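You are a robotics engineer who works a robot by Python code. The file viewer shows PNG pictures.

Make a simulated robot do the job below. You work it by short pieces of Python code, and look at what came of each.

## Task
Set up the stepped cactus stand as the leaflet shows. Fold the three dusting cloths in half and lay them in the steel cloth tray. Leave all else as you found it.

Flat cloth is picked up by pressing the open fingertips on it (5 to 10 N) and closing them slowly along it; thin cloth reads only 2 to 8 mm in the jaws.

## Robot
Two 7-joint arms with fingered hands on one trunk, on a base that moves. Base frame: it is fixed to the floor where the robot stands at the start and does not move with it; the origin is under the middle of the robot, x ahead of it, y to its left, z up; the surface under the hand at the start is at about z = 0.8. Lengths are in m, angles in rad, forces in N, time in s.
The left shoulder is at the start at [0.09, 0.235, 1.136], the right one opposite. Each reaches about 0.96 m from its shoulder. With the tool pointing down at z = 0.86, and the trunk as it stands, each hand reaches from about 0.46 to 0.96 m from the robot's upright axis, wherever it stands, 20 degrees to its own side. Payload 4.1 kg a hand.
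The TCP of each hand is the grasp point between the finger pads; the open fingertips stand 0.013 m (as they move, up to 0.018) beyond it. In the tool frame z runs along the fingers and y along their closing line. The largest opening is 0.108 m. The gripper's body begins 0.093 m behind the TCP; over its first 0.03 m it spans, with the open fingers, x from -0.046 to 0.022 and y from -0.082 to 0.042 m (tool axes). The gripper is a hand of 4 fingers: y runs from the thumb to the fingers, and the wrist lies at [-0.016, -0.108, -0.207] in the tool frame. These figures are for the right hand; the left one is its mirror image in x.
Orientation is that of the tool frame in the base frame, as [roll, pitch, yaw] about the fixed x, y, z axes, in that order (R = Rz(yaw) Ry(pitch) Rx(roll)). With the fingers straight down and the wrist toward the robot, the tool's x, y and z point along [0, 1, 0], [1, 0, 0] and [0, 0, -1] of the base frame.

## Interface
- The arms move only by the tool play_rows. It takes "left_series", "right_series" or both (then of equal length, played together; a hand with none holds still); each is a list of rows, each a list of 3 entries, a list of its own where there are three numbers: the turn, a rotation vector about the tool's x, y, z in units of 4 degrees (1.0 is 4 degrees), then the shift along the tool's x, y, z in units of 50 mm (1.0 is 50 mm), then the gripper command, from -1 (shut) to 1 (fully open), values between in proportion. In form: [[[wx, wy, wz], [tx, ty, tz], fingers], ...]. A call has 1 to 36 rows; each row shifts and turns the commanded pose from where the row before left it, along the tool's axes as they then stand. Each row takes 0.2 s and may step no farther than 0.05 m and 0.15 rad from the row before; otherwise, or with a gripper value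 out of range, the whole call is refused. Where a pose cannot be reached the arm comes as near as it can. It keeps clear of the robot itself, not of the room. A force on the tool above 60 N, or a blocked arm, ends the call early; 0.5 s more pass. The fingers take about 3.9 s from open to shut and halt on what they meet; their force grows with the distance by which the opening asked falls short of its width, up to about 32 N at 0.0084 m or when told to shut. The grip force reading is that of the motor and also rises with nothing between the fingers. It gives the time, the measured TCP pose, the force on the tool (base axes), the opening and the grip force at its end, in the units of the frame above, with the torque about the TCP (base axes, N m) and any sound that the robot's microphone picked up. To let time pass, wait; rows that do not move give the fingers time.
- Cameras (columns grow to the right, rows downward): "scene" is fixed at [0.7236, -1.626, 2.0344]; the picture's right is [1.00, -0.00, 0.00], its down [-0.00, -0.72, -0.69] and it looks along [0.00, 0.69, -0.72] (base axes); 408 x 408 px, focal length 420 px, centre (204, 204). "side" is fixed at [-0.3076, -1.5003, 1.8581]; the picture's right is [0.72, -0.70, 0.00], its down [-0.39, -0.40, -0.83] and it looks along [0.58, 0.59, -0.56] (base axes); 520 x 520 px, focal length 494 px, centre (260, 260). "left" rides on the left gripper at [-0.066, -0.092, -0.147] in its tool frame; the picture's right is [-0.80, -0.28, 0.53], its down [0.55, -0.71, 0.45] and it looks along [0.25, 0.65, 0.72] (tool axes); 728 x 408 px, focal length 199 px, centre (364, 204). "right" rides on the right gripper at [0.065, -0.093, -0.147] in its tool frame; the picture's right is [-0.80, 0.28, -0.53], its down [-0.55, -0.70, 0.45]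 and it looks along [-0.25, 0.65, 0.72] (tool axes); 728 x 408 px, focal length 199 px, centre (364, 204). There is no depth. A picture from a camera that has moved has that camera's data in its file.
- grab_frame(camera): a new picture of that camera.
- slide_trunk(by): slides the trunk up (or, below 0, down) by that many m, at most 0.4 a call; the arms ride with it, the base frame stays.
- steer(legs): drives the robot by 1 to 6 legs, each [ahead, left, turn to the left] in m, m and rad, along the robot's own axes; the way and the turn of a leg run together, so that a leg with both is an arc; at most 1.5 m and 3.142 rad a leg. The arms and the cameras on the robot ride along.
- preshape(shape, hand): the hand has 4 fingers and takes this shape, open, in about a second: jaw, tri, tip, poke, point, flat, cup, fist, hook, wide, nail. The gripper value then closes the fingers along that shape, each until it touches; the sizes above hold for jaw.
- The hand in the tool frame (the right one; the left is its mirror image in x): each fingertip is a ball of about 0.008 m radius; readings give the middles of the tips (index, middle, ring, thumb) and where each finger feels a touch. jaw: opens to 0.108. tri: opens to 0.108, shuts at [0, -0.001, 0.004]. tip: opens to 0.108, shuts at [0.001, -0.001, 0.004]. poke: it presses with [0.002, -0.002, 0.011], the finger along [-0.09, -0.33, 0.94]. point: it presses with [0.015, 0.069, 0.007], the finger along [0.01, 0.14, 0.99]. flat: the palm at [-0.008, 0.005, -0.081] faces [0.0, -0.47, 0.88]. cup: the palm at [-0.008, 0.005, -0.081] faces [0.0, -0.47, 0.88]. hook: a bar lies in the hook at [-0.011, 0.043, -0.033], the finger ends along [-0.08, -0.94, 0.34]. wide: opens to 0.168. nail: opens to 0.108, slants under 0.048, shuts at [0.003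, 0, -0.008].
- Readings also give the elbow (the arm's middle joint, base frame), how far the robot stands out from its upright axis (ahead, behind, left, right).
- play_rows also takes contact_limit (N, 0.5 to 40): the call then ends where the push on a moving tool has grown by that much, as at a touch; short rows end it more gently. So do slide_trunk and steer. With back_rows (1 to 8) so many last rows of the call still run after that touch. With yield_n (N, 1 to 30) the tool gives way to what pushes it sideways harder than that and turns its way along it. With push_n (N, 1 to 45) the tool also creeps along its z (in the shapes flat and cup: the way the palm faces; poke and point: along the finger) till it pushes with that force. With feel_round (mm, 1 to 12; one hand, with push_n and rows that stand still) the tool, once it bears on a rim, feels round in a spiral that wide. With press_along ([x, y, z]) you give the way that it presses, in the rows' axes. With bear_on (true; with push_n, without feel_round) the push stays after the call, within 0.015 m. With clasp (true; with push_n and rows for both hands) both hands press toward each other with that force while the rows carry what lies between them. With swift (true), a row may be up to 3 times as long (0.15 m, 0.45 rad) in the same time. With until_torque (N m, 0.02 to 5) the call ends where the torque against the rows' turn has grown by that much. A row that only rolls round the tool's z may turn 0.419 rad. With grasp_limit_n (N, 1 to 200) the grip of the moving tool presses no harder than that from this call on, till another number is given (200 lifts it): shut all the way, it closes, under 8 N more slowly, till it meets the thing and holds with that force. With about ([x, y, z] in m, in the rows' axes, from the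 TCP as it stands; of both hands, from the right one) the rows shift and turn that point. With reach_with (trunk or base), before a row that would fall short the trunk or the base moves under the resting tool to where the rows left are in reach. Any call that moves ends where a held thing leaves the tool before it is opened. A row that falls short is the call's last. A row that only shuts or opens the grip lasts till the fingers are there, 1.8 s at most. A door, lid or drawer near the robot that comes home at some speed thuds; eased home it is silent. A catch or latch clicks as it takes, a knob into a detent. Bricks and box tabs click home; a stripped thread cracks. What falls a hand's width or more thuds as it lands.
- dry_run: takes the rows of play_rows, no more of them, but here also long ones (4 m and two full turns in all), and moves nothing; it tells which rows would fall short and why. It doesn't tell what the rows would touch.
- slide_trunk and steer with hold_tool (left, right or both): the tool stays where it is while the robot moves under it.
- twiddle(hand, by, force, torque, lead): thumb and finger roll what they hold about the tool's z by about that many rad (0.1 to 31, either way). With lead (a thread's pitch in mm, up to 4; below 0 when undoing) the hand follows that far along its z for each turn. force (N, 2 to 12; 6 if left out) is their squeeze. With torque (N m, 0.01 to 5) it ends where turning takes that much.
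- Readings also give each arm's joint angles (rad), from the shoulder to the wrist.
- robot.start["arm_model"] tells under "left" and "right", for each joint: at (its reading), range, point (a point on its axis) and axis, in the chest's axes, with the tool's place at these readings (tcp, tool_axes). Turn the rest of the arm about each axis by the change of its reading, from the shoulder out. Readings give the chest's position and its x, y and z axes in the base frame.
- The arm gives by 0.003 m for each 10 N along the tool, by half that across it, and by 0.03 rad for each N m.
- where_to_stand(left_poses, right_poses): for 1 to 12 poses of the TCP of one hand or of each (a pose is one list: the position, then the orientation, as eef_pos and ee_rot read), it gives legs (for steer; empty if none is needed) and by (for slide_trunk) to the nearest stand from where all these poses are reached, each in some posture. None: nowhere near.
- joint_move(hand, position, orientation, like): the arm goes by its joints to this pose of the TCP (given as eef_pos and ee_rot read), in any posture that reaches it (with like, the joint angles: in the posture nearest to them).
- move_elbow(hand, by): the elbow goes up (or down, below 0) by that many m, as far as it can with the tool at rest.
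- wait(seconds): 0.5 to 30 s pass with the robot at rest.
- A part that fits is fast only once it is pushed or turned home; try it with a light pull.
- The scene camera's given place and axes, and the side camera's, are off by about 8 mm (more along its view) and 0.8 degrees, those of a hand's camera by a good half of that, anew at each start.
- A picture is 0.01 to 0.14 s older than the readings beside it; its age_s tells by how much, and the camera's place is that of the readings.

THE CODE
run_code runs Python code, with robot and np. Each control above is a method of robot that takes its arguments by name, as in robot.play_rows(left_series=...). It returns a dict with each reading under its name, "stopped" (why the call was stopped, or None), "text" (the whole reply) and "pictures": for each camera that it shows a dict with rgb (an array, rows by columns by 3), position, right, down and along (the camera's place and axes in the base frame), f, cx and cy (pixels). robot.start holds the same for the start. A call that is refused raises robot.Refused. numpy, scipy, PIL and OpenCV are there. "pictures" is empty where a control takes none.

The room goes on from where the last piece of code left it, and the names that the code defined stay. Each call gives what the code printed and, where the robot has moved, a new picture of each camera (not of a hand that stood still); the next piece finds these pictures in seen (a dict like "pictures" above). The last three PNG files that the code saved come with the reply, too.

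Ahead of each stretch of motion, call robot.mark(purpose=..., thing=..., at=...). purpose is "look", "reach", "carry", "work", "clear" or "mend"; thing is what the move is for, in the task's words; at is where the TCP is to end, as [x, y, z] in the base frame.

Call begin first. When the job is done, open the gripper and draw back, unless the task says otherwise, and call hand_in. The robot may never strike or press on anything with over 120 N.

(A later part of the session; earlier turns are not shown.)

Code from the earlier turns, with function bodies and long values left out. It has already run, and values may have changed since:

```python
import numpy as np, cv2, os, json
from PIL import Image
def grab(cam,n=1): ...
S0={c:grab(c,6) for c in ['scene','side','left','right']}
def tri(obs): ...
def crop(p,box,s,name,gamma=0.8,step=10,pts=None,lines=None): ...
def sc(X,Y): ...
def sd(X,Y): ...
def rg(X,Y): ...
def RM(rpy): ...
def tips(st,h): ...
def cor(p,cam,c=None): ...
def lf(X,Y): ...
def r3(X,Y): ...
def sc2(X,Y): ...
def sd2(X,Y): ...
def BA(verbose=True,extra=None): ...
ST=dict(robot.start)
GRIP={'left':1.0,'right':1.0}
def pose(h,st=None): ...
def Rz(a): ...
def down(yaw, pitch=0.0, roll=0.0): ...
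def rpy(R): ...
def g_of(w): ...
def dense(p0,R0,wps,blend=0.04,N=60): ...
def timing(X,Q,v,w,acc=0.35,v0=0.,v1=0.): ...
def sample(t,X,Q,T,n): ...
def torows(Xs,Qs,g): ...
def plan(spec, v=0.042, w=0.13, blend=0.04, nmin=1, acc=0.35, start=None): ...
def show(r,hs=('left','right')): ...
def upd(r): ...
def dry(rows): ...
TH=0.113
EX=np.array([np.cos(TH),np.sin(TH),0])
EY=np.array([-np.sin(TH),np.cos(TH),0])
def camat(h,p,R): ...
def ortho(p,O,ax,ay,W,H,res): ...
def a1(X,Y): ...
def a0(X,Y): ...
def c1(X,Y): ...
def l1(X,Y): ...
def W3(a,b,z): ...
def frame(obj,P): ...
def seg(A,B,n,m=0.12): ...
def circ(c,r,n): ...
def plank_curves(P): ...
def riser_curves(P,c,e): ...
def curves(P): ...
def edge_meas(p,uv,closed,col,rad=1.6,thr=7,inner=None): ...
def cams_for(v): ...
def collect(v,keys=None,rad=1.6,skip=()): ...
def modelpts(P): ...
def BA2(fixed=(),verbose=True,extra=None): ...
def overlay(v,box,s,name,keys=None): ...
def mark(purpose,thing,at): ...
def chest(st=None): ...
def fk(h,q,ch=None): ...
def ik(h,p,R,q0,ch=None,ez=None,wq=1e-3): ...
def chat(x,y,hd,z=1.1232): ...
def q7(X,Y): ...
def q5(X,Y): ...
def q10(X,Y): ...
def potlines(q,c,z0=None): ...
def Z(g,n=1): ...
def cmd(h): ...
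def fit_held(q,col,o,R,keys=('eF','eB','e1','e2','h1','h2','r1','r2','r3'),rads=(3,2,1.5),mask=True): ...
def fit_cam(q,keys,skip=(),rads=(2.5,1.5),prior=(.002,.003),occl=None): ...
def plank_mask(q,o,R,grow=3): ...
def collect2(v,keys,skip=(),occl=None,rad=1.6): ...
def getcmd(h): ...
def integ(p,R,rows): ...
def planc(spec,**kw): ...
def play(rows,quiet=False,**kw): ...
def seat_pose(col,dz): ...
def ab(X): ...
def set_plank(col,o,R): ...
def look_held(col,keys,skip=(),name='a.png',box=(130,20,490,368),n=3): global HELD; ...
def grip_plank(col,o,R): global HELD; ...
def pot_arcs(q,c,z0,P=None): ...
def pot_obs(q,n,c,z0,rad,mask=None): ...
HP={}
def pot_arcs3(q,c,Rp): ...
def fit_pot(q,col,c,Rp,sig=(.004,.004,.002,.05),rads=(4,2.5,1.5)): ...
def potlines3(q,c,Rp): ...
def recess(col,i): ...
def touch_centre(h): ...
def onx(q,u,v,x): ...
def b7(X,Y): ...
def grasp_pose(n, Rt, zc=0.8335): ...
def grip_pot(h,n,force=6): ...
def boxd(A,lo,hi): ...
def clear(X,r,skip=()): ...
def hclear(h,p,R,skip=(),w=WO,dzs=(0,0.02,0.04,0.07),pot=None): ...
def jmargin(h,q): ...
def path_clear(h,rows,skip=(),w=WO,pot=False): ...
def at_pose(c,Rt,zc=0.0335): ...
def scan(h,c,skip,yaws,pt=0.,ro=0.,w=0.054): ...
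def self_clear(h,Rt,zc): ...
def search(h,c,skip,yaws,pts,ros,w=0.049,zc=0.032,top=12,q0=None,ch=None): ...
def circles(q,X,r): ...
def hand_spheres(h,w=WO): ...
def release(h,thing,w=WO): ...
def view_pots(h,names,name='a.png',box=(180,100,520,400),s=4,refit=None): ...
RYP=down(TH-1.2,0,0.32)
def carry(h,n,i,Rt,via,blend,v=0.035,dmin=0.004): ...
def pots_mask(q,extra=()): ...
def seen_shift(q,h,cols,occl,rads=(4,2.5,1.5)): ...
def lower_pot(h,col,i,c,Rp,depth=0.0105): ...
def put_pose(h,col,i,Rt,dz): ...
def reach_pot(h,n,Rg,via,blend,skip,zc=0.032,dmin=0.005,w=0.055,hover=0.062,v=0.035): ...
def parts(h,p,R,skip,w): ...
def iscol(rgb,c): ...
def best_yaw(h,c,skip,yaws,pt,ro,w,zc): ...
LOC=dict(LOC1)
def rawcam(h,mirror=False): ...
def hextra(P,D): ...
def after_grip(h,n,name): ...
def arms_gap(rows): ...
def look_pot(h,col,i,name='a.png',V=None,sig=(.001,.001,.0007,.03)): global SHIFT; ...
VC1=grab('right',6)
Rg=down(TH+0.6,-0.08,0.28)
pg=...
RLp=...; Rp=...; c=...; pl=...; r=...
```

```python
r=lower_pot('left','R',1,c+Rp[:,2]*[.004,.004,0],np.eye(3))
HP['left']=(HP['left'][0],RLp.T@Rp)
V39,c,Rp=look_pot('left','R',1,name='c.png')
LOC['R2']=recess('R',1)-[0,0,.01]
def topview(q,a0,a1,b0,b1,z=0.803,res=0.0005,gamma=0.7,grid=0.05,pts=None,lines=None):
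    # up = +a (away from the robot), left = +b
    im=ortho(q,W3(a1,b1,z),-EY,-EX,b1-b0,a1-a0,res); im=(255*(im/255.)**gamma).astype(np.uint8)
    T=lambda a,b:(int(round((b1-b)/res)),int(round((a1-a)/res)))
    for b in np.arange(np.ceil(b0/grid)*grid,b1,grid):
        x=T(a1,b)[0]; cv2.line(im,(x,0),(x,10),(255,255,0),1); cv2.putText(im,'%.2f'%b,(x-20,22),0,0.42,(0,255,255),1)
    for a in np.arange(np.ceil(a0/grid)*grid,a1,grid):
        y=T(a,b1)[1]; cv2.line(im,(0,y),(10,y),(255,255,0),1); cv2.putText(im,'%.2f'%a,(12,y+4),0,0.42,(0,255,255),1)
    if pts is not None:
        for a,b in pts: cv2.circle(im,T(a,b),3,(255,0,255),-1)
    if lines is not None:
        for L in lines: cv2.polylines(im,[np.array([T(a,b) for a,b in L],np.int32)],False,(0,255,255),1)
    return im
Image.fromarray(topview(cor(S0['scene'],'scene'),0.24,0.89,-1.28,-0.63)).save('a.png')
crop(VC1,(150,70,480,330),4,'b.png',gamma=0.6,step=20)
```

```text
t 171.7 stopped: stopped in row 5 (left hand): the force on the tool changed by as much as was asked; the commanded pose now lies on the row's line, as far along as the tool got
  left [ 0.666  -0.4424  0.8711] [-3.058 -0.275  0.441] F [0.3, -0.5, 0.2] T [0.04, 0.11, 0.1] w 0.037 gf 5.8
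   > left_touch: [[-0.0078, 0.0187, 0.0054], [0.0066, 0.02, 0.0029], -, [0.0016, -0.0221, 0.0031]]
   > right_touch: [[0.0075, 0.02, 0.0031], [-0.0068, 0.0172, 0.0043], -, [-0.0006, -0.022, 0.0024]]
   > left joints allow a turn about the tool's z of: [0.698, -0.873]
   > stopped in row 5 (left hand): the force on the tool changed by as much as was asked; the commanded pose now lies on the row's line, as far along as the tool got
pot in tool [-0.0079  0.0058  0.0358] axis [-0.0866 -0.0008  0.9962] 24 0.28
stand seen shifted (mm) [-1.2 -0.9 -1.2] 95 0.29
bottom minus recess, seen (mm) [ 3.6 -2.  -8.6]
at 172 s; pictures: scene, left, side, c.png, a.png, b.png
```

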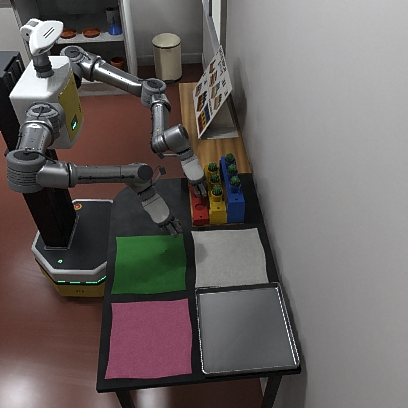

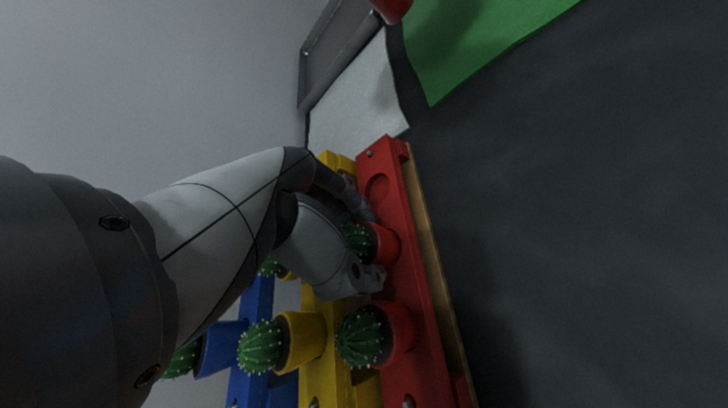

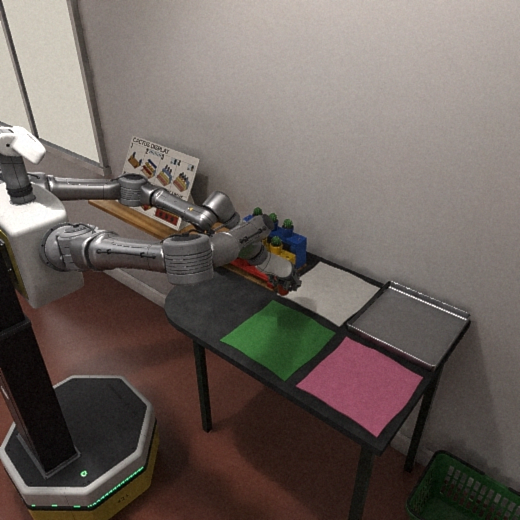

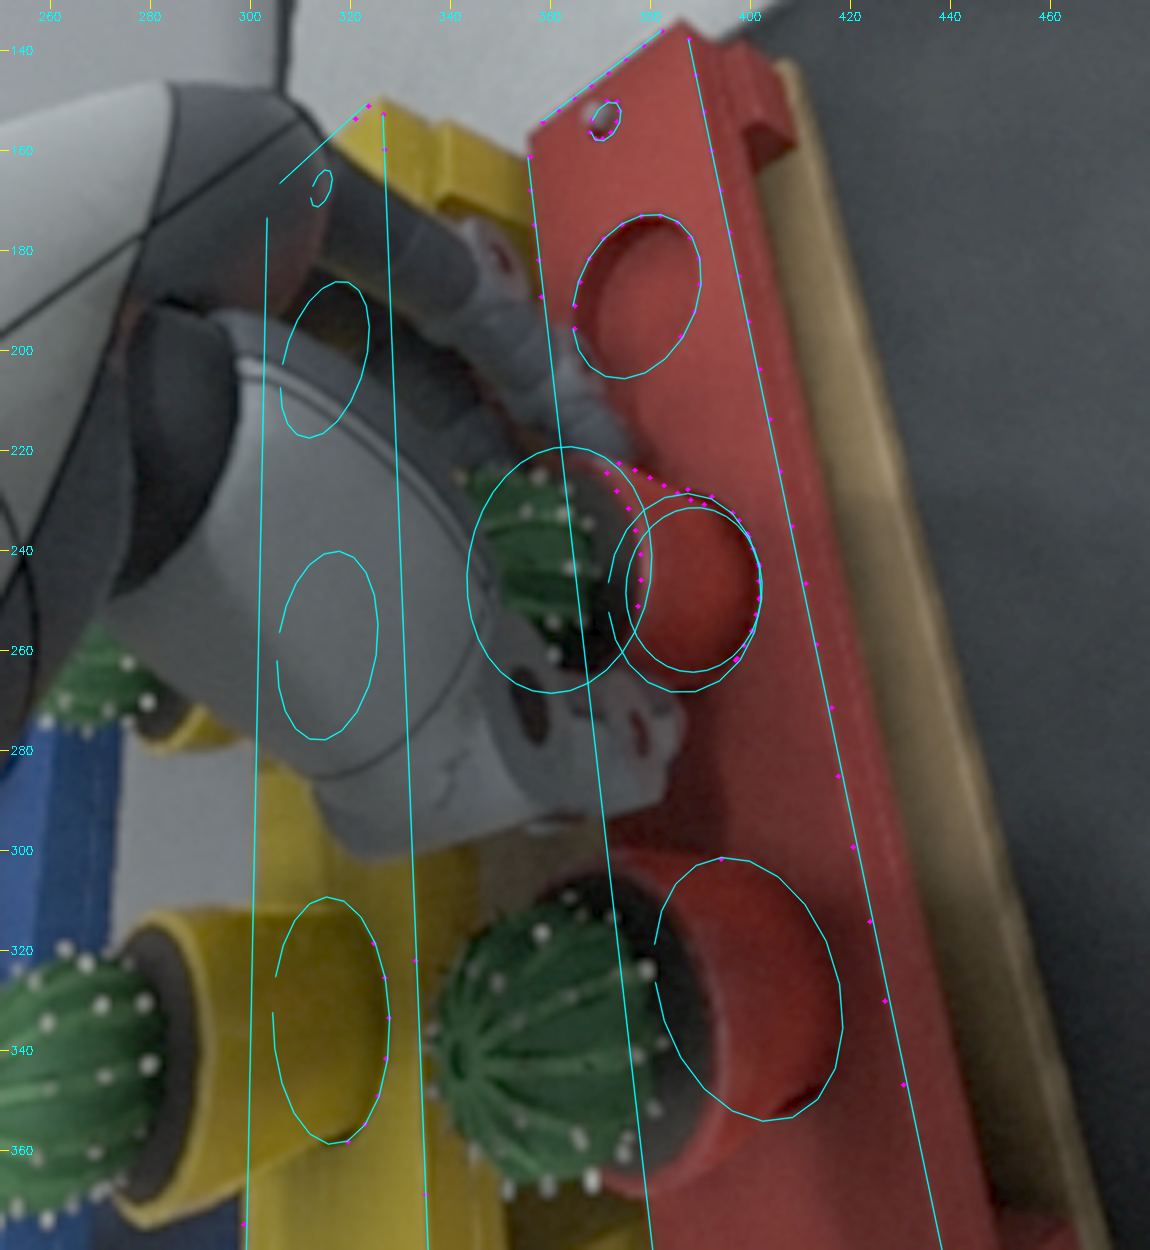

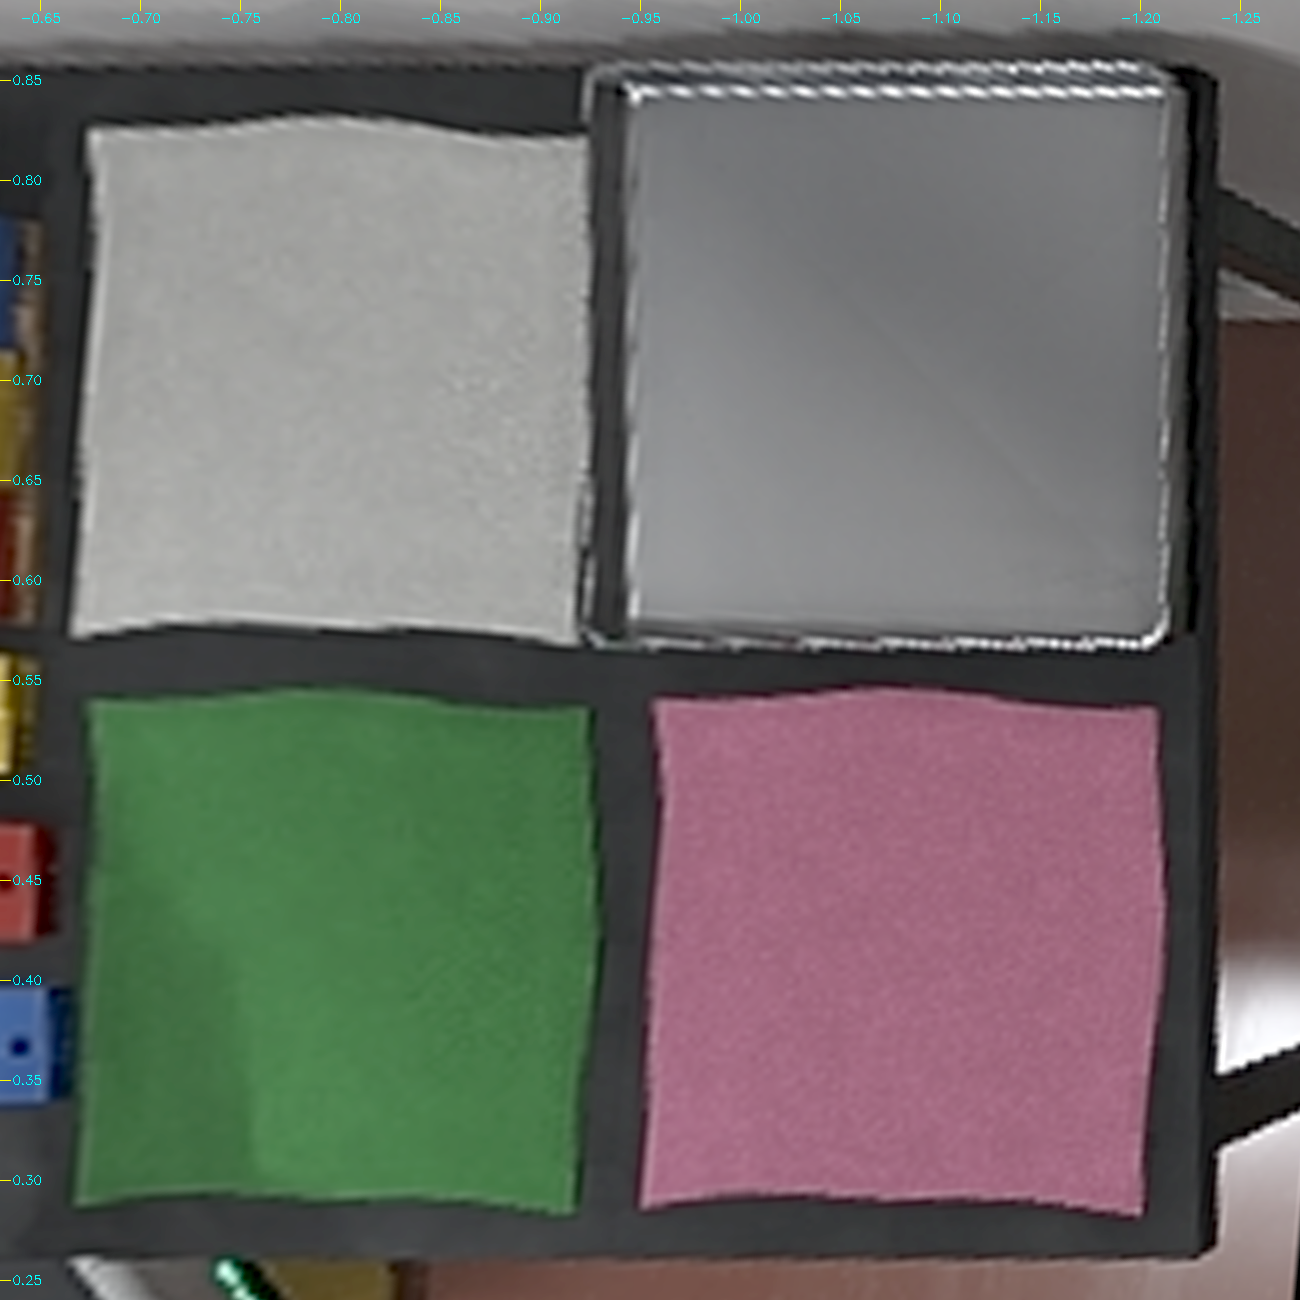

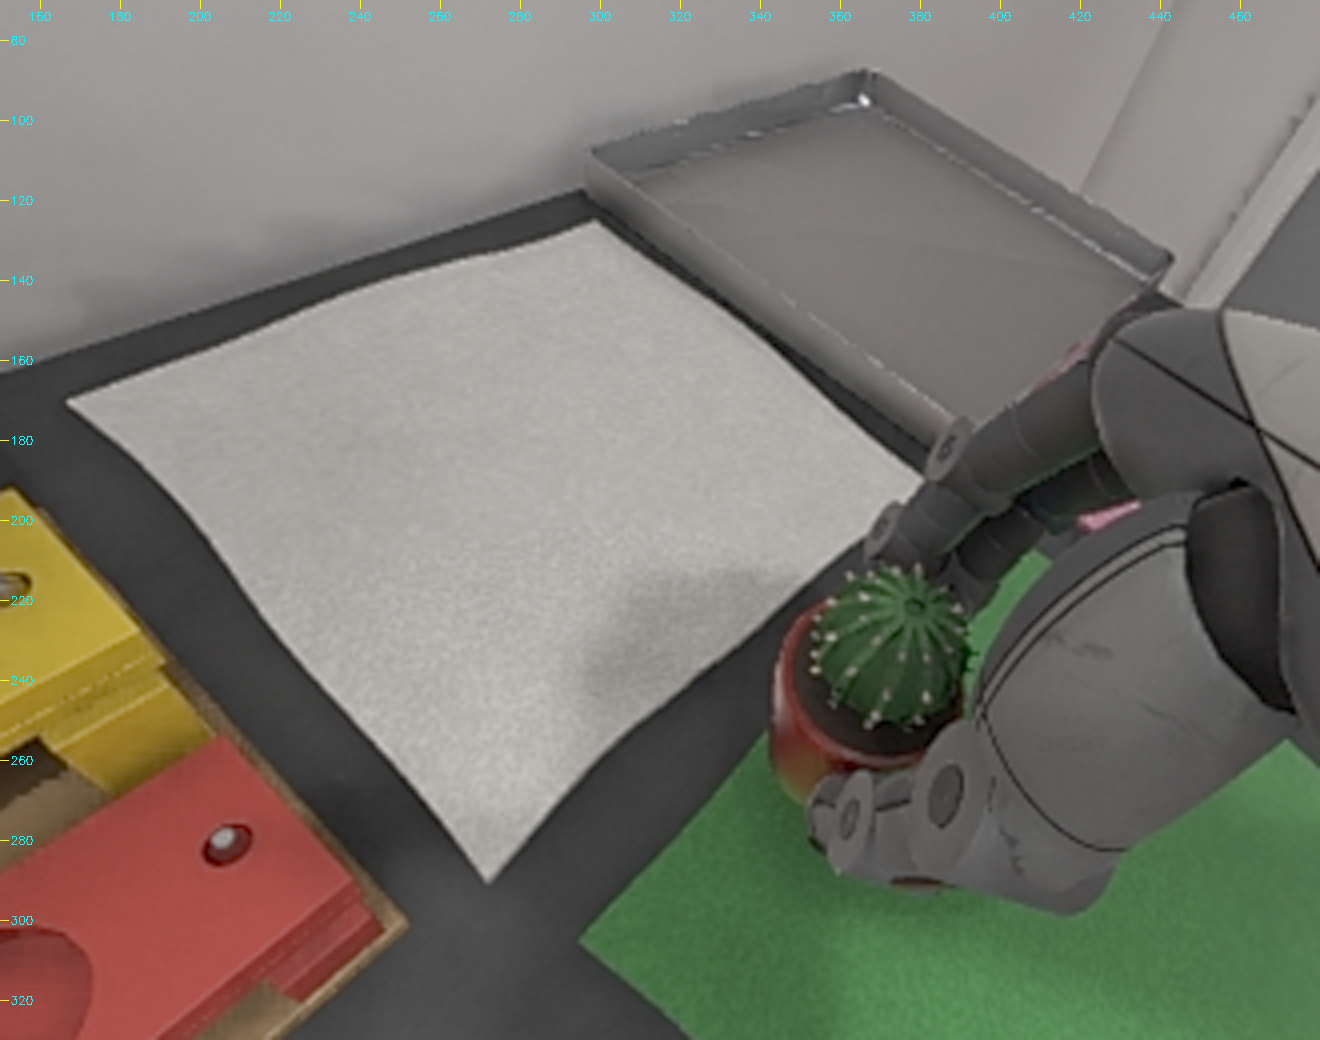

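```python
def cloth_pose(h,a,b,z,yin=0.25,sep=0.095):
    s=1 if h=='left' else -1
    return W3(a,b+s*sep,z),down(TH-s*yin)
tasks={'pink':(0.416,-1.083,0.815),'green':(0.416,-0.799,0.815),'white':(0.702,-0.798,0.815),'whiteup':(0.702,-0.85,0.99),'trayfar':(0.79,-1.088,0.96),'traynear':(0.6,-1.088,0.82)}
Q0={'left':np.array([1.169,0.908,-0.895,2.089,0.911,-1.646,1.269]),'right':np.array([0.78,1.332,-0.335,1.998,-1.936,1.497,-2.424])}
for ba,bb in((-0.05,-0.95),(-0.1,-0.95),(-0.07,-1.0)):
    o=W3(ba,bb,0); print('base',ba,bb)
    for k,(a,b,z) in tasks.items():
        s=''
        for h in('left','right'):
            qq,e,J=ik(h,*cloth_pose(h,a,b,z),Q0[h],ch=chat(o[0],o[1],TH)); s+=' %s %s e%.3f m%.2f'%(h[0],qq.round(1),e,jmargin(h,qq))
        print('  ',k,s)
release('left','red cactus',0.052)
pl,Rl=getcmd('left')
rows=planc({'left':[(pl+[0,0,0.066]-0.008*EX,None),(W3(0.53,-0.40,0.965),down(TH-0.9,0,0.15)),(W3(0.48,-0.19,0.95),down(TH-0.36),g_of(0.05))]},v=0.035,blend=[0.012,0.05],acc=0.3)
d=path_clear('left',rows,skip=('R2',),w=0.052)
if 'every row' in dry(rows)['text'] and d>0.003:
    mark('clear','red cactus',W3(0.48,-0.19,0.95))
    play(rows)
```

```text
base -0.05 -0.95
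   pink  l [ 1.   0.5 -1.4  2.3  0.4 -1.8  1.6] e0.000 m0.22 r [ 0.5  1.2 -0.5  2.3 -2.3  1.3 -2.3] e0.000 m0.21
   green  l [ 1.2  1.4 -1.8  2.5  0.2 -1.   1.6] e0.000 m0.00 r [ 0.9  0.4 -0.9  2.1 -2.7  1.8 -2. ] e0.000 m0.20
   white  l [ 0.9  0.9 -1.   1.6  0.9 -1.   0.7] e0.000 m0.90 r [ 1.2  0.3 -0.8  1.1 -2.5  1.2 -2.6] e0.000 m0.37
   whiteup  l [ 1.2  0.9 -0.9  1.7  1.  -1.3  0.7] e0.000 m0.67 r [ 1.3  0.5 -0.7  1.2 -2.3  1.4 -2.6] e0.000 m0.39
   trayfar  l [ 1.5  0.3 -1.1  0.9  1.  -1.2  0.7] e0.000 m0.68 r [ 1.5  0.9 -1.3  0.9 -1.6  0.9 -3. ] e0.007 m0.00
   traynear  l [ 1.1  0.5 -1.2  1.8  0.6 -1.4  1.3] e0.000 m0.62 r [ 0.7  0.9 -0.6  1.7 -2.2  1.2 -2.7] e0.000 m0.31
base -0.1 -0.95
   pink  l [ 1.   0.5 -1.3  2.2  0.4 -1.7  1.5] e0.000 m0.34 r [ 0.5  1.1 -0.6  2.1 -2.3  1.3 -2.4] e0.000 m0.37
   green  l [ 0.6  1.2 -1.   2.4  0.5 -1.2  1.1] e0.000 m0.11 r [ 1.   0.4 -0.9  2.  -2.6  1.7 -2.1] e0.000 m0.23
   white  l [ 1.   0.8 -1.   1.4  0.9 -1.   0.6] e0.000 m1.04 r [ 1.2  0.2 -0.7  0.8 -2.5  1.1 -2.7] e0.000 m0.28
   whiteup  l [ 1.3  0.8 -0.9  1.5  1.1 -1.3  0.6] e0.000 m0.73 r [ 1.4  0.4 -0.7  0.9 -2.3  1.3 -2.8] e0.000 m0.25
   trayfar  l [ 1.7  0.1 -1.5  0.4  1.6 -0.9  0.4] e0.008 m0.33 r [ 1.5  0.8 -1.4  0.7 -1.6  0.9 -3. ] e0.024 m0.00
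   traynear  l [ 1.1  0.4 -1.2  1.6  0.6 -1.3  1.2] e0.000 m0.72 r [ 0.8  0.9 -0.6  1.5 -2.2  1.1 -2.8] e0.000 m0.20
base -0.07 -1.0
   pink  l [ 0.9  0.6 -1.3  2.3  0.4 -1.7  1.5] e0.000 m0.18 r [ 0.6  1.  -0.6  2.3 -2.4  1.4 -2.3] e0.000 m0.25
   green  l [ 0.5  1.4 -0.9  2.5  0.5 -1.   1.1] e0.000 m0.06 r [ 1.   0.3 -1.   1.9 -2.7  1.8 -2. ] e0.000 m0.19
   white  l [ 0.9  0.9 -1.   1.5  1.  -1.   0.6] e0.000 m1.01 r [ 1.2  0.1 -0.8  0.8 -2.5  1.1 -2.6] e0.000 m0.34
   whiteup  l [ 1.2  0.9 -0.8  1.6  1.1 -1.3  0.6] e0.000 m0.72 r [ 1.4  0.3 -0.7  1.  -2.3  1.4 -2.6] e0.000 m0.37
   trayfar  l [ 1.5  0.3 -1.1  0.9  1.  -1.1  0.6] e0.000 m0.73 r [ 1.5  0.7 -1.3  0.8 -1.6  0.9 -3. ] e0.007 m0.00
   traynear  l [ 1.1  0.6 -1.2  1.8  0.6 -1.3  1.2] e0.000 m0.67 r [ 0.8  0.8 -0.7  1.6 -2.3  1.2 -2.6] e0.000 m0.36
path clearance (0.0056, 'R3', 0)
15 rows: every row is in reach
left fingertips at the last pose, as now bent (base frame): [[0.528, -0.152, 0.946], [0.534, -0.133, 0.946], [0.497, -0.107, 1.01], [0.466, -0.124, 0.947]]
t 176.9 stopped: None
  left [ 0.4985 -0.1343  0.9497] [ 3.142 -0.002  1.323] F [0.4, 0.5, -0.1] T [-0.09, -0.06, -0.07] w 0.0502 gf 0.2
   > right_touch: [[0.0079, 0.0198, 0.0031], [-0.007, 0.0181, 0.004], -, [-0.0006, -0.022, 0.0036]]
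   > left joints allow a turn about the tool's z of: [4.712, -1.222]
at 177 s; pictures: scene, left, side
```

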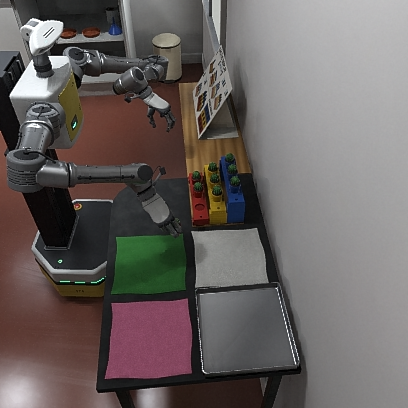

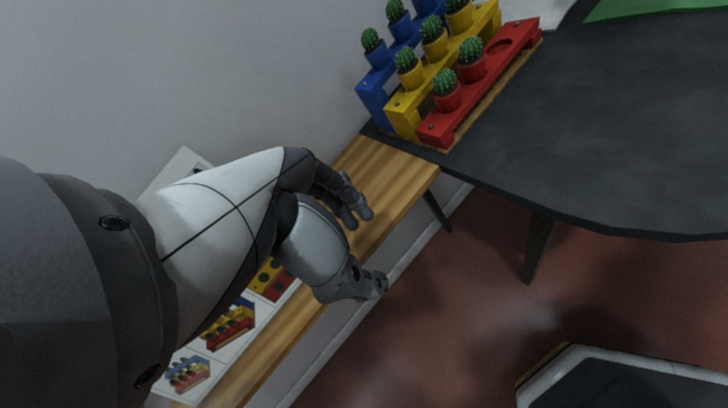

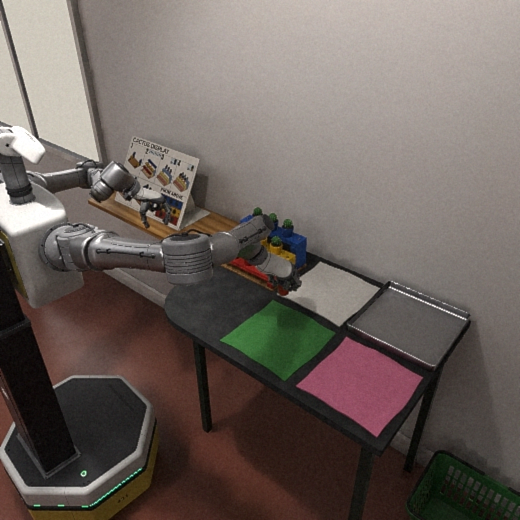

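```python
import inspect
print(pose('right'), pose('left'))
print(LOC)
print(HP)
```

```text
(array([ 0.5906, -0.6786,  0.9184]), array([[ 0.84  ,  0.4666,  0.2767],
       [ 0.4427, -0.8844,  0.1476],
       [ 0.3136, -0.0015, -0.9495]])) (array([ 0.4985, -0.1343,  0.9497]), array([[ 0.2453,  0.9695,  0.0001],
       [ 0.9695, -0.2453,  0.002 ],
       [ 0.002 , -0.0004, -1.    ]]))
{'B1': array([ 0.7983, -0.4267,  0.914 ]), 'B2': array([ 0.8058, -0.4943,  0.914 ]), 'B3': array([ 0.7908, -0.3591,  0.914 ]), 'Y3': array([ 0.7239, -0.3668,  0.8741]), 'Y2': array([ 0.7321, -0.4344,  0.8741]), 'Y1': array([ 0.7402, -0.5019,  0.8741]), 'R3': array([ 0.6583, -0.3738,  0.8339]), 'R2': array([ 0.6665, -0.4413,  0.8339])}
{'right': (array([-0.0094,  0.0002,  0.0346]), array([[ 0.7951,  0.5224,  0.3081],
       [ 0.5517, -0.834 , -0.0099],
       [ 0.2518,  0.1779, -0.9513]])), 'left': (array([-0.011 ,  0.0029,  0.0354]), array([[-0.6142,  0.7506,  0.2435],
       [ 0.7577,  0.6472, -0.0838],
       [-0.2205,  0.133 , -0.9663]]))}
at 177 s; pictures: none, as the robot has not moved
```

```python
V,c,Rp=carry('right','R1',2,RYP,lambda p1:[(p1+[0,0,0.016]-0.05*EX,RYP)],[0.03,0.008])
```

```text
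path clearance (0.0125, 'plY', 9)
path clearance (0.0059, 'plR', 9)
10 rows: every row is in reach
right fingertips at the last pose, as now bent (base frame): [[0.692, -0.529, 0.884], [0.676, -0.535, 0.878], [0.627, -0.529, 0.943], [0.658, -0.487, 0.882]]
t 179.4 stopped: None
  right [ 0.6719 -0.5111  0.8847] [-3.14  -0.319  0.485] F [-0.1, 0.9, -0.1] T [-0.1, 0.18, -0.19] w 0.0352 gf 4.0
   > right_touch: [[0.0084, 0.0193, 0.0033], [-0.0064, 0.0179, 0.0045], -, [-0.0016, -0.0222, 0.0028]]
   > right joints allow a turn about the tool's z of: [4.712, -2.793]
pot in tool [-0.0085 -0.      0.0349] axis [-0.0236 -0.006   0.9997] 20 0.14
stand seen shifted (mm) [-1.5 -1.1 -0.2] 85 0.15
bottom minus recess, seen (mm) [1.1 0.3 5.2]
at 179 s; pictures: scene, right, side, b.png
```

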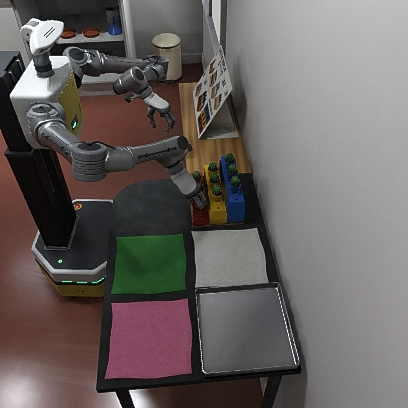

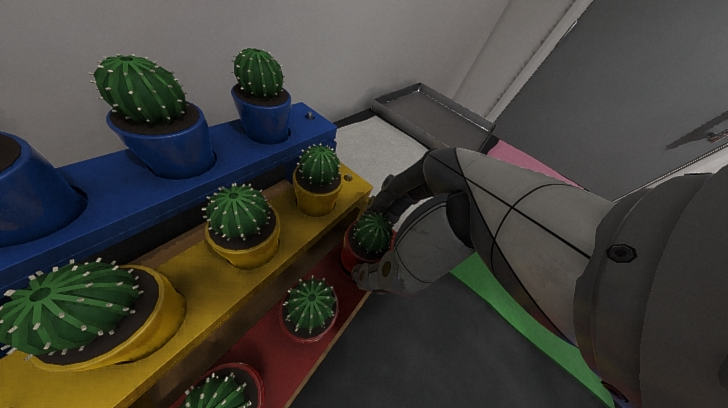

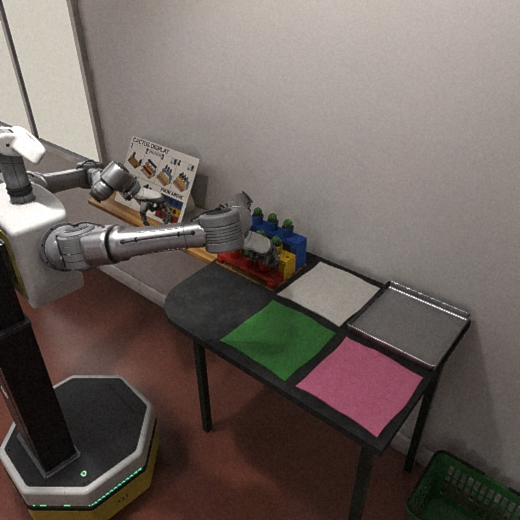

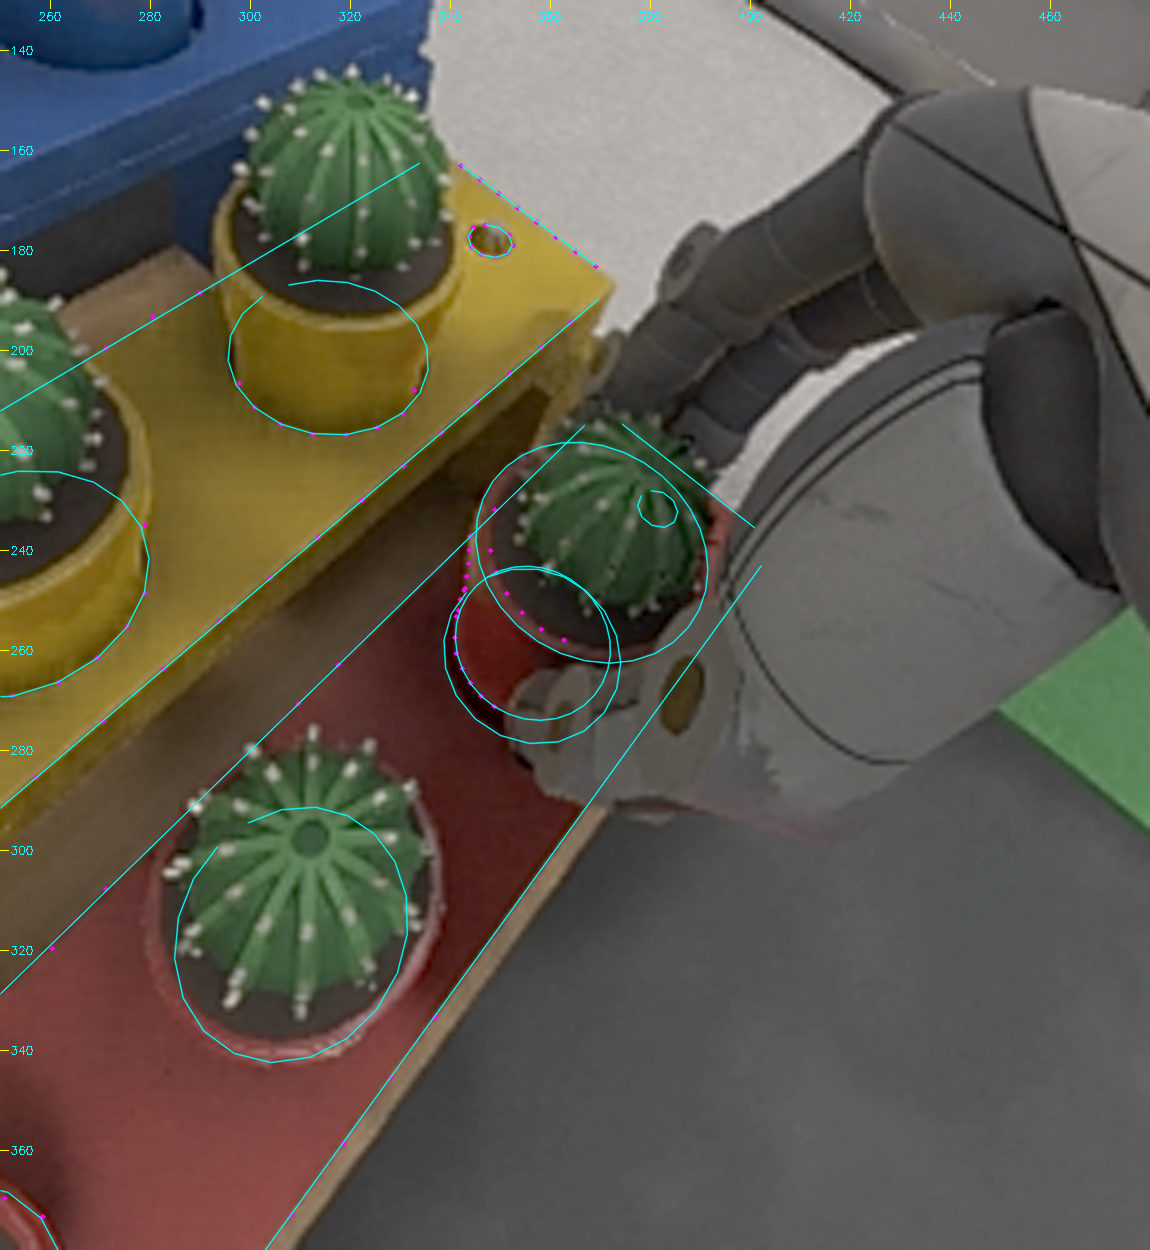

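```python
r=lower_pot('right','R',2,c,Rp)
V,c,Rp=look_pot('right','R',2)
```

```text
t 180.7 stopped: None
  right [ 0.6708 -0.5116  0.8696] [-3.14  -0.319  0.483] F [0.6, 0.4, -0.4] T [-0.06, 0.12, -0.1] w 0.0363 gf 4.3
   > right_touch: [[0.0077, 0.0199, 0.0036], [-0.0077, 0.0182, 0.0046], -, [-0.001, -0.0216, 0.003]]
   > right joints allow a turn about the tool's z of: [4.712, -2.967]
pot in tool [-0.0089 -0.      0.0348] axis [-0.0216 -0.0001  0.9998] 14 0.12
stand seen shifted (mm) [-1.4 -1.  -0.1] 85 0.11
bottom minus recess, seen (mm) [ -0.5  -0.3 -10. ]
at 181 s; pictures: scene, right, side, a.png
```

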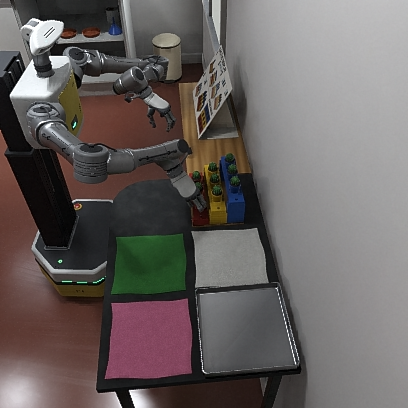

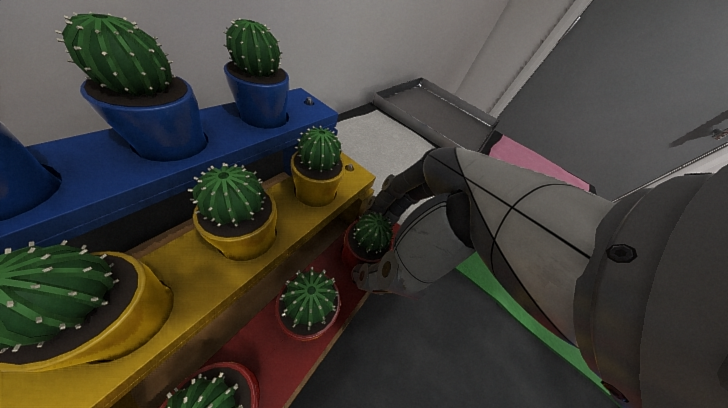

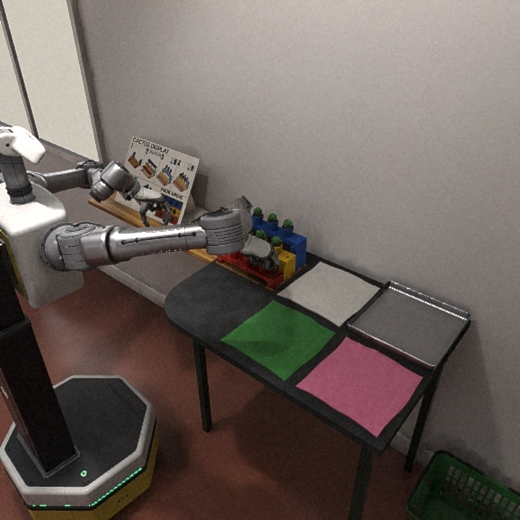

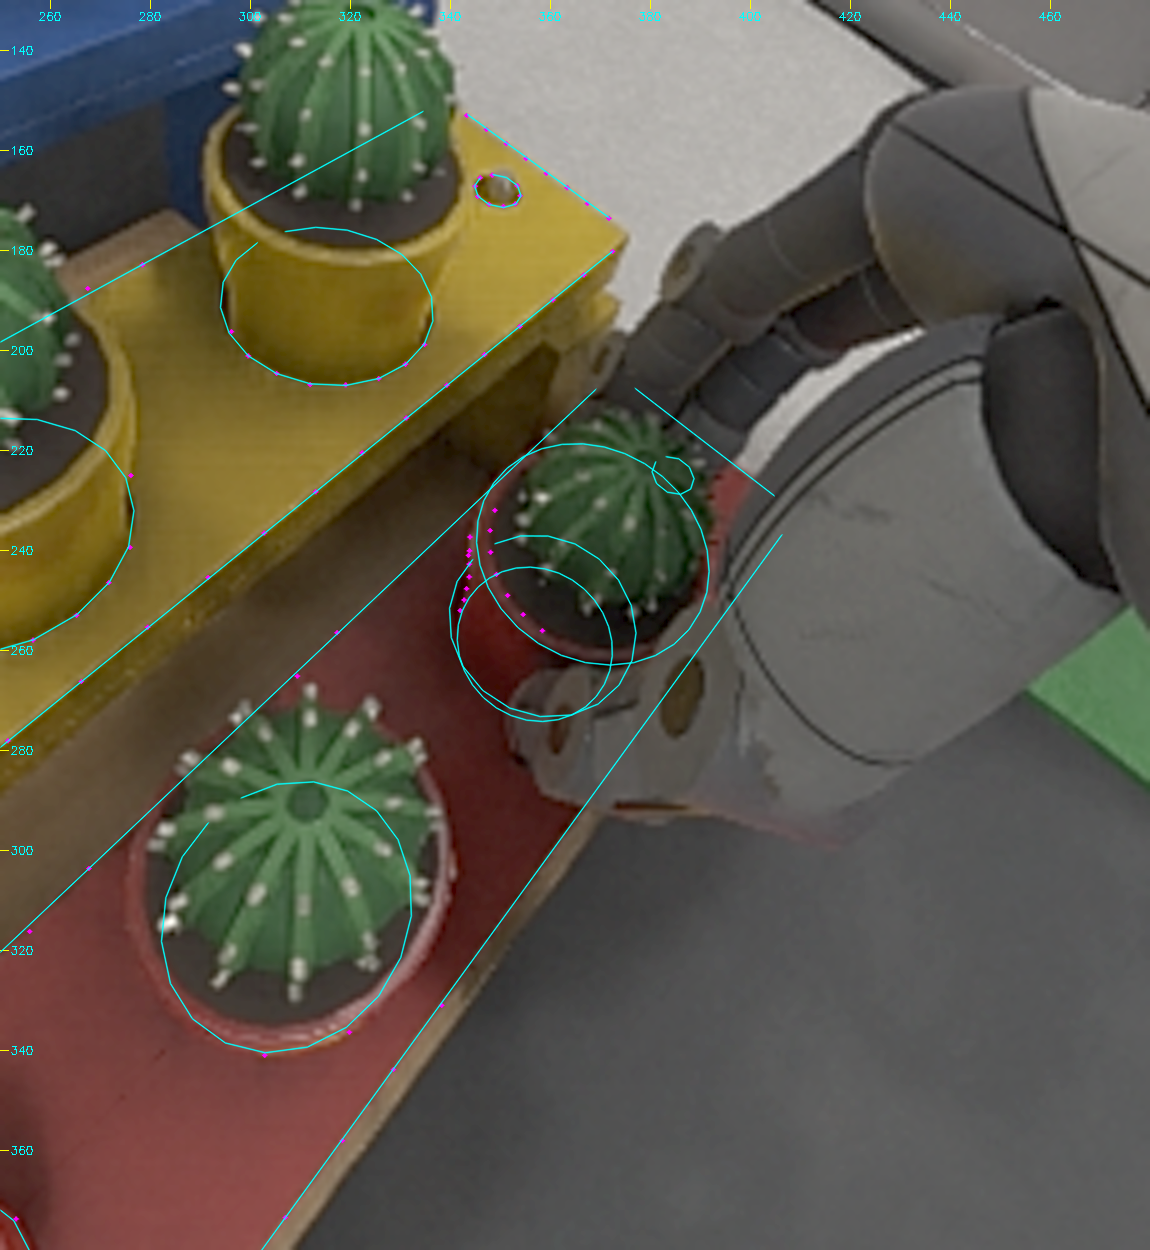

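```python
LOC['R1']=recess('R',2)-[0,0,.01]
print({k:v for k,v in ST.items() if k not in('pictures','text')})
pc,Rc=getcmd('right')
base=np.array([0.0167,-0.1594,0]); hd=0.004
pr=base+Rz(hd)@np.array([0.486,-0.2,0])+[0,0,0.95]
GRIP_old=GRIP['right']; GRIP['right']=g_of(0.052)
rows=planc({'right':[(pc+[0,0,0.07]-0.008*EX,Rc),(W3(0.49,-0.55,0.955),down(TH-0.8,0,0.2)),(pr,down(hd+0.2))]},v=0.04,blend=[0.02,0.05],acc=0.25)
GRIP['right']=GRIP_old
print(len(rows['right_series'])); path_clear('right',rows,skip=(),pot=False,w=0.052); print(arms_gap(rows)); dry(rows)
print(ab(pr))
```

```text
{'stopped': None, 'time_s': 180.7, 'left_eef_pos': [0.4987, -0.1341, 0.95], 'left_ee_rot': [-3.14, -0.002, 1.323], 'left_ft_force': [0.1, -0.4, -1.7], 'left_ft_torque': [-0.04, -0.08, -0.04], 'left_gripper_width': 0.0502, 'left_grasp_force': 0.0, 'left_shape': 'tri', 'left_fingertips': [[-0.0091, 0.0321, 0.0042], [0.0105, 0.0333, 0.0031], [0.0271, -0.0075, -0.0596], [0.0037, -0.0341, 0.0026]], 'left_joint angles': [1.14, 0.661, -1.045, 2.52, 0.794, -1.895, 1.555], 'left_elbow': [0.449, 0.224, 1.036], 'right_eef_pos': [0.6708, -0.5116, 0.8696], 'right_ee_rot': [-3.14, -0.319, 0.483], 'right_ft_force': [0.6, 0.4, -0.4], 'right_ft_torque': [-0.06, 0.12, -0.1], 'right_gripper_width': 0.0363, 'right_grasp_force': 4.3, 'right_shape': 'tri', 'right_fingertips': [[0.009, 0.0251, 0.004], [-0.0092, 0.0247, 0.0037], [-0.0268, -0.0067, -0.068], [-0.0023, -0.0276, 0.0023]], 'right_joint angles': [1.501, 1.264, -1.646, 1.822, -2.189, 1.271, -0.883], 'right_elbow': [0.3531, -0.68, 1.213], 'trunk travel left (down, up)': [-0.632, 0.308], 'robot x, y, heading': [0.0167, -0.1594, 0.004], 'stands out': [0.69, 0.29, 0.46, 0.61], 'chest position': [0.0228, -0.1587, 1.1243], 'chest axes': [[1.0, -0.0005, -0.0041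], [0.0005, 1.0, 0.0009], [0.0041, -0.001, 1.0]], 'arm_model': {'left': {'at': [1.16955, 0.90705, -0.89605, 2.08933, 0.91124, -1.64515, 1.26938], 'range': [[-1.15192, 2.96706], [-0.40143, 2.56563], [-2.56563, 2.56563], [0.03491, 2.51327], [-2.86234, 2.86234], [-2.00713, 2.00713], [-3.00197, 3.00197]], 'point': [[0.0655, 0.1665, 0.0004], [0.0854, 0.2362, 0.0131], [0.1724, 0.3097, -0.0024], [0.3958, 0.4581, -0.0325], [0.447, 0.3636, -0.008], [0.5397, 0.1693, 0.0832], [0.573, 0.1694, 0.0395]], 'axis': [[0.0012, -0.9556, -0.2948], [0.387, -0.2714, 0.8812], [-0.7567, -0.6396, 0.1354], [0.0269, -0.2374, -0.971], [-0.1924, 0.952, -0.2381], [-0.7587, -0.2982, -0.5792], [-0.6064, -0.0017, 0.7952]], 'slides': [False, False, False, False, False, False, False], 'tcp': [0.6491, 0.1535, -0.1231], 'tool_axes': [[-0.0021, 1.0, 0.0006], [1.0, 0.0021, 0.0057], [0.0057, 0.0006, -1.0]]}, 'right': {'at': [0.77964, 1.33221, -0.33545, 1.9984, -1.93487, 1.49802, -2.42444], 'range': [[-1.15192, 2.96706], [-0.40143, 2.56563], [-2.56563, 2.56563], [0.03491, 2.51327], [-2.86234, 2.86234], [-2.00713, 2.00713], [-3.00197, 3.00197]], 'point': [[0.0655, -0.1648, 0.0007], [0.0807, -0.2365, 0.0068], [0.1222, -0.3431, -0.0038], [0.2464, -0.5824, -0.0162], [0.3358, -0.5358, 0.0284], [0.4455, -0.3394, 0.0918], [0.4789, -0.3394, 0.0481]], 'axis': [[-0.0012, -0.9551, 0.2963], [-0.7085, -0.2083, -0.6743], [0.361, -0.9279, -0.0927], [-0.3394, -0.2233, 0.9137], [0.6407, 0.6564, 0.3984], [-0.5227, 0.7529, -0.3999], [0.6075, -0.0001, -0.7943]], 'slides': [False, False, False, False, False, False, False], 'tcp': [0.5552, -0.3232, -0.1144], 'tool_axes': [[-0.0008, 1.0, -0.0008], [1.0, 0.0008, 0.0071], [0.0071, -0.0008, -1.0]]}}, "left joints allow a turn about the tool's z of": [4.712, -1.222], "right joints allow a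 turn about the tool's z of": [4.712, -2.967], 'right_touch': [[0.0077, 0.0199, 0.0036], [-0.0077, 0.0182, 0.0046], None, [-0.001, -0.0216, 0.003]], 'stopped in row 6 (right hand)': "the force on the tool changed by as much as was asked; the commanded pose now lies on the row's line, as far along as the tool got", 'left_mean force': [0.47, 0.38, -0.15], 'right_mean force': [0.95, 1.94, -0.5], 'stopped in row 5 (right hand)': "the force on the tool changed by as much as was asked; the commanded pose now lies on the row's line, as far along as the tool got", 'left_touch': [[-0.0078, 0.0187, 0.0054], [0.0066, 0.02, 0.0029], None, [0.0016, -0.0221, 0.0031]], 'stopped in row 5 (left hand)': "the force on the tool changed by as much as was asked; the commanded pose now lies on the row's line, as far along as the tool got"}
15
path clearance (0.0029, 'R1', 0)
arm centre-line gap 0.223 {'left': array([ 1.14,  0.66, -1.05,  2.51,  0.79, -1.89,  1.55]), 'right': array([ 1.72,  1.4 , -1.62,  2.32, -1.99,  1.02, -1.88])}
0.2228499366972648
15 rows: every row is in reach
right fingertips at the last pose, as now bent (base frame): [[0.526, -0.344, 0.945], [0.529, -0.362, 0.945], [0.503, -0.386, 1.017], [0.477, -0.366, 0.946]]
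[ 0.46   -0.4119  0.95  ]
at 181 s; pictures: scene, side
```

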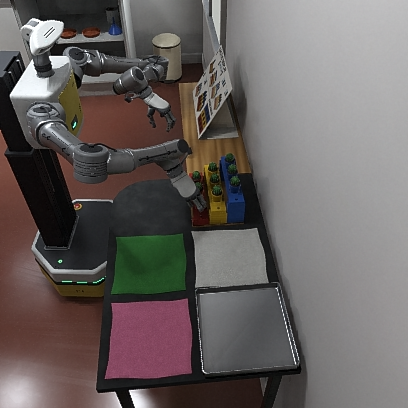

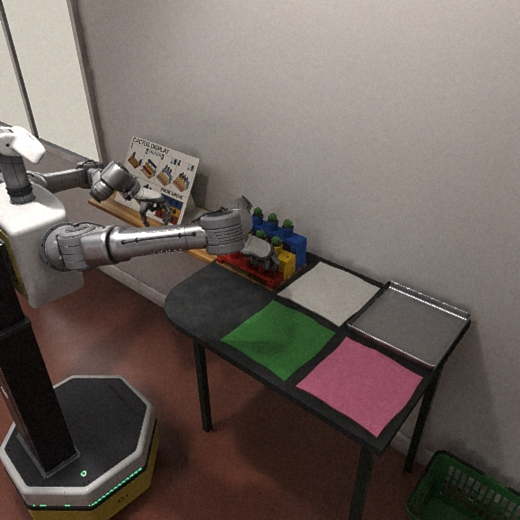

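```python
release('right','red cactus',0.052)
pc,Rc=getcmd('right')
rows=planc({'right':[(pc+[0,0,0.07]-0.008*EX,Rc),(W3(0.49,-0.55,0.955),down(TH-0.8,0,0.2)),(pr,down(hd+0.2))]},v=0.04,blend=[0.02,0.05],acc=0.25)
mark('clear','red cactus',pr)
r=play(rows)
Vr=grab('right',3); Vl=grab('left',3); Vs=grab('scene',5)
Image.fromarray(Vl['rgb']).save('a.png')
crop(cor(Vs,'scene'),(170,135,270,235),9,'b.png')
```

```text
t 185.8 stopped: None
  right [ 0.5033 -0.3581  0.9496] [3.14  0.002 1.777] F [0.6, 0.9, 0.4] T [-0.14, 0.16, -0.09] w 0.0508 gf 0.1
   > right joints allow a turn about the tool's z of: [5.585, -0.524]
at 186 s; pictures: scene, right, side, a.png, b.png
```

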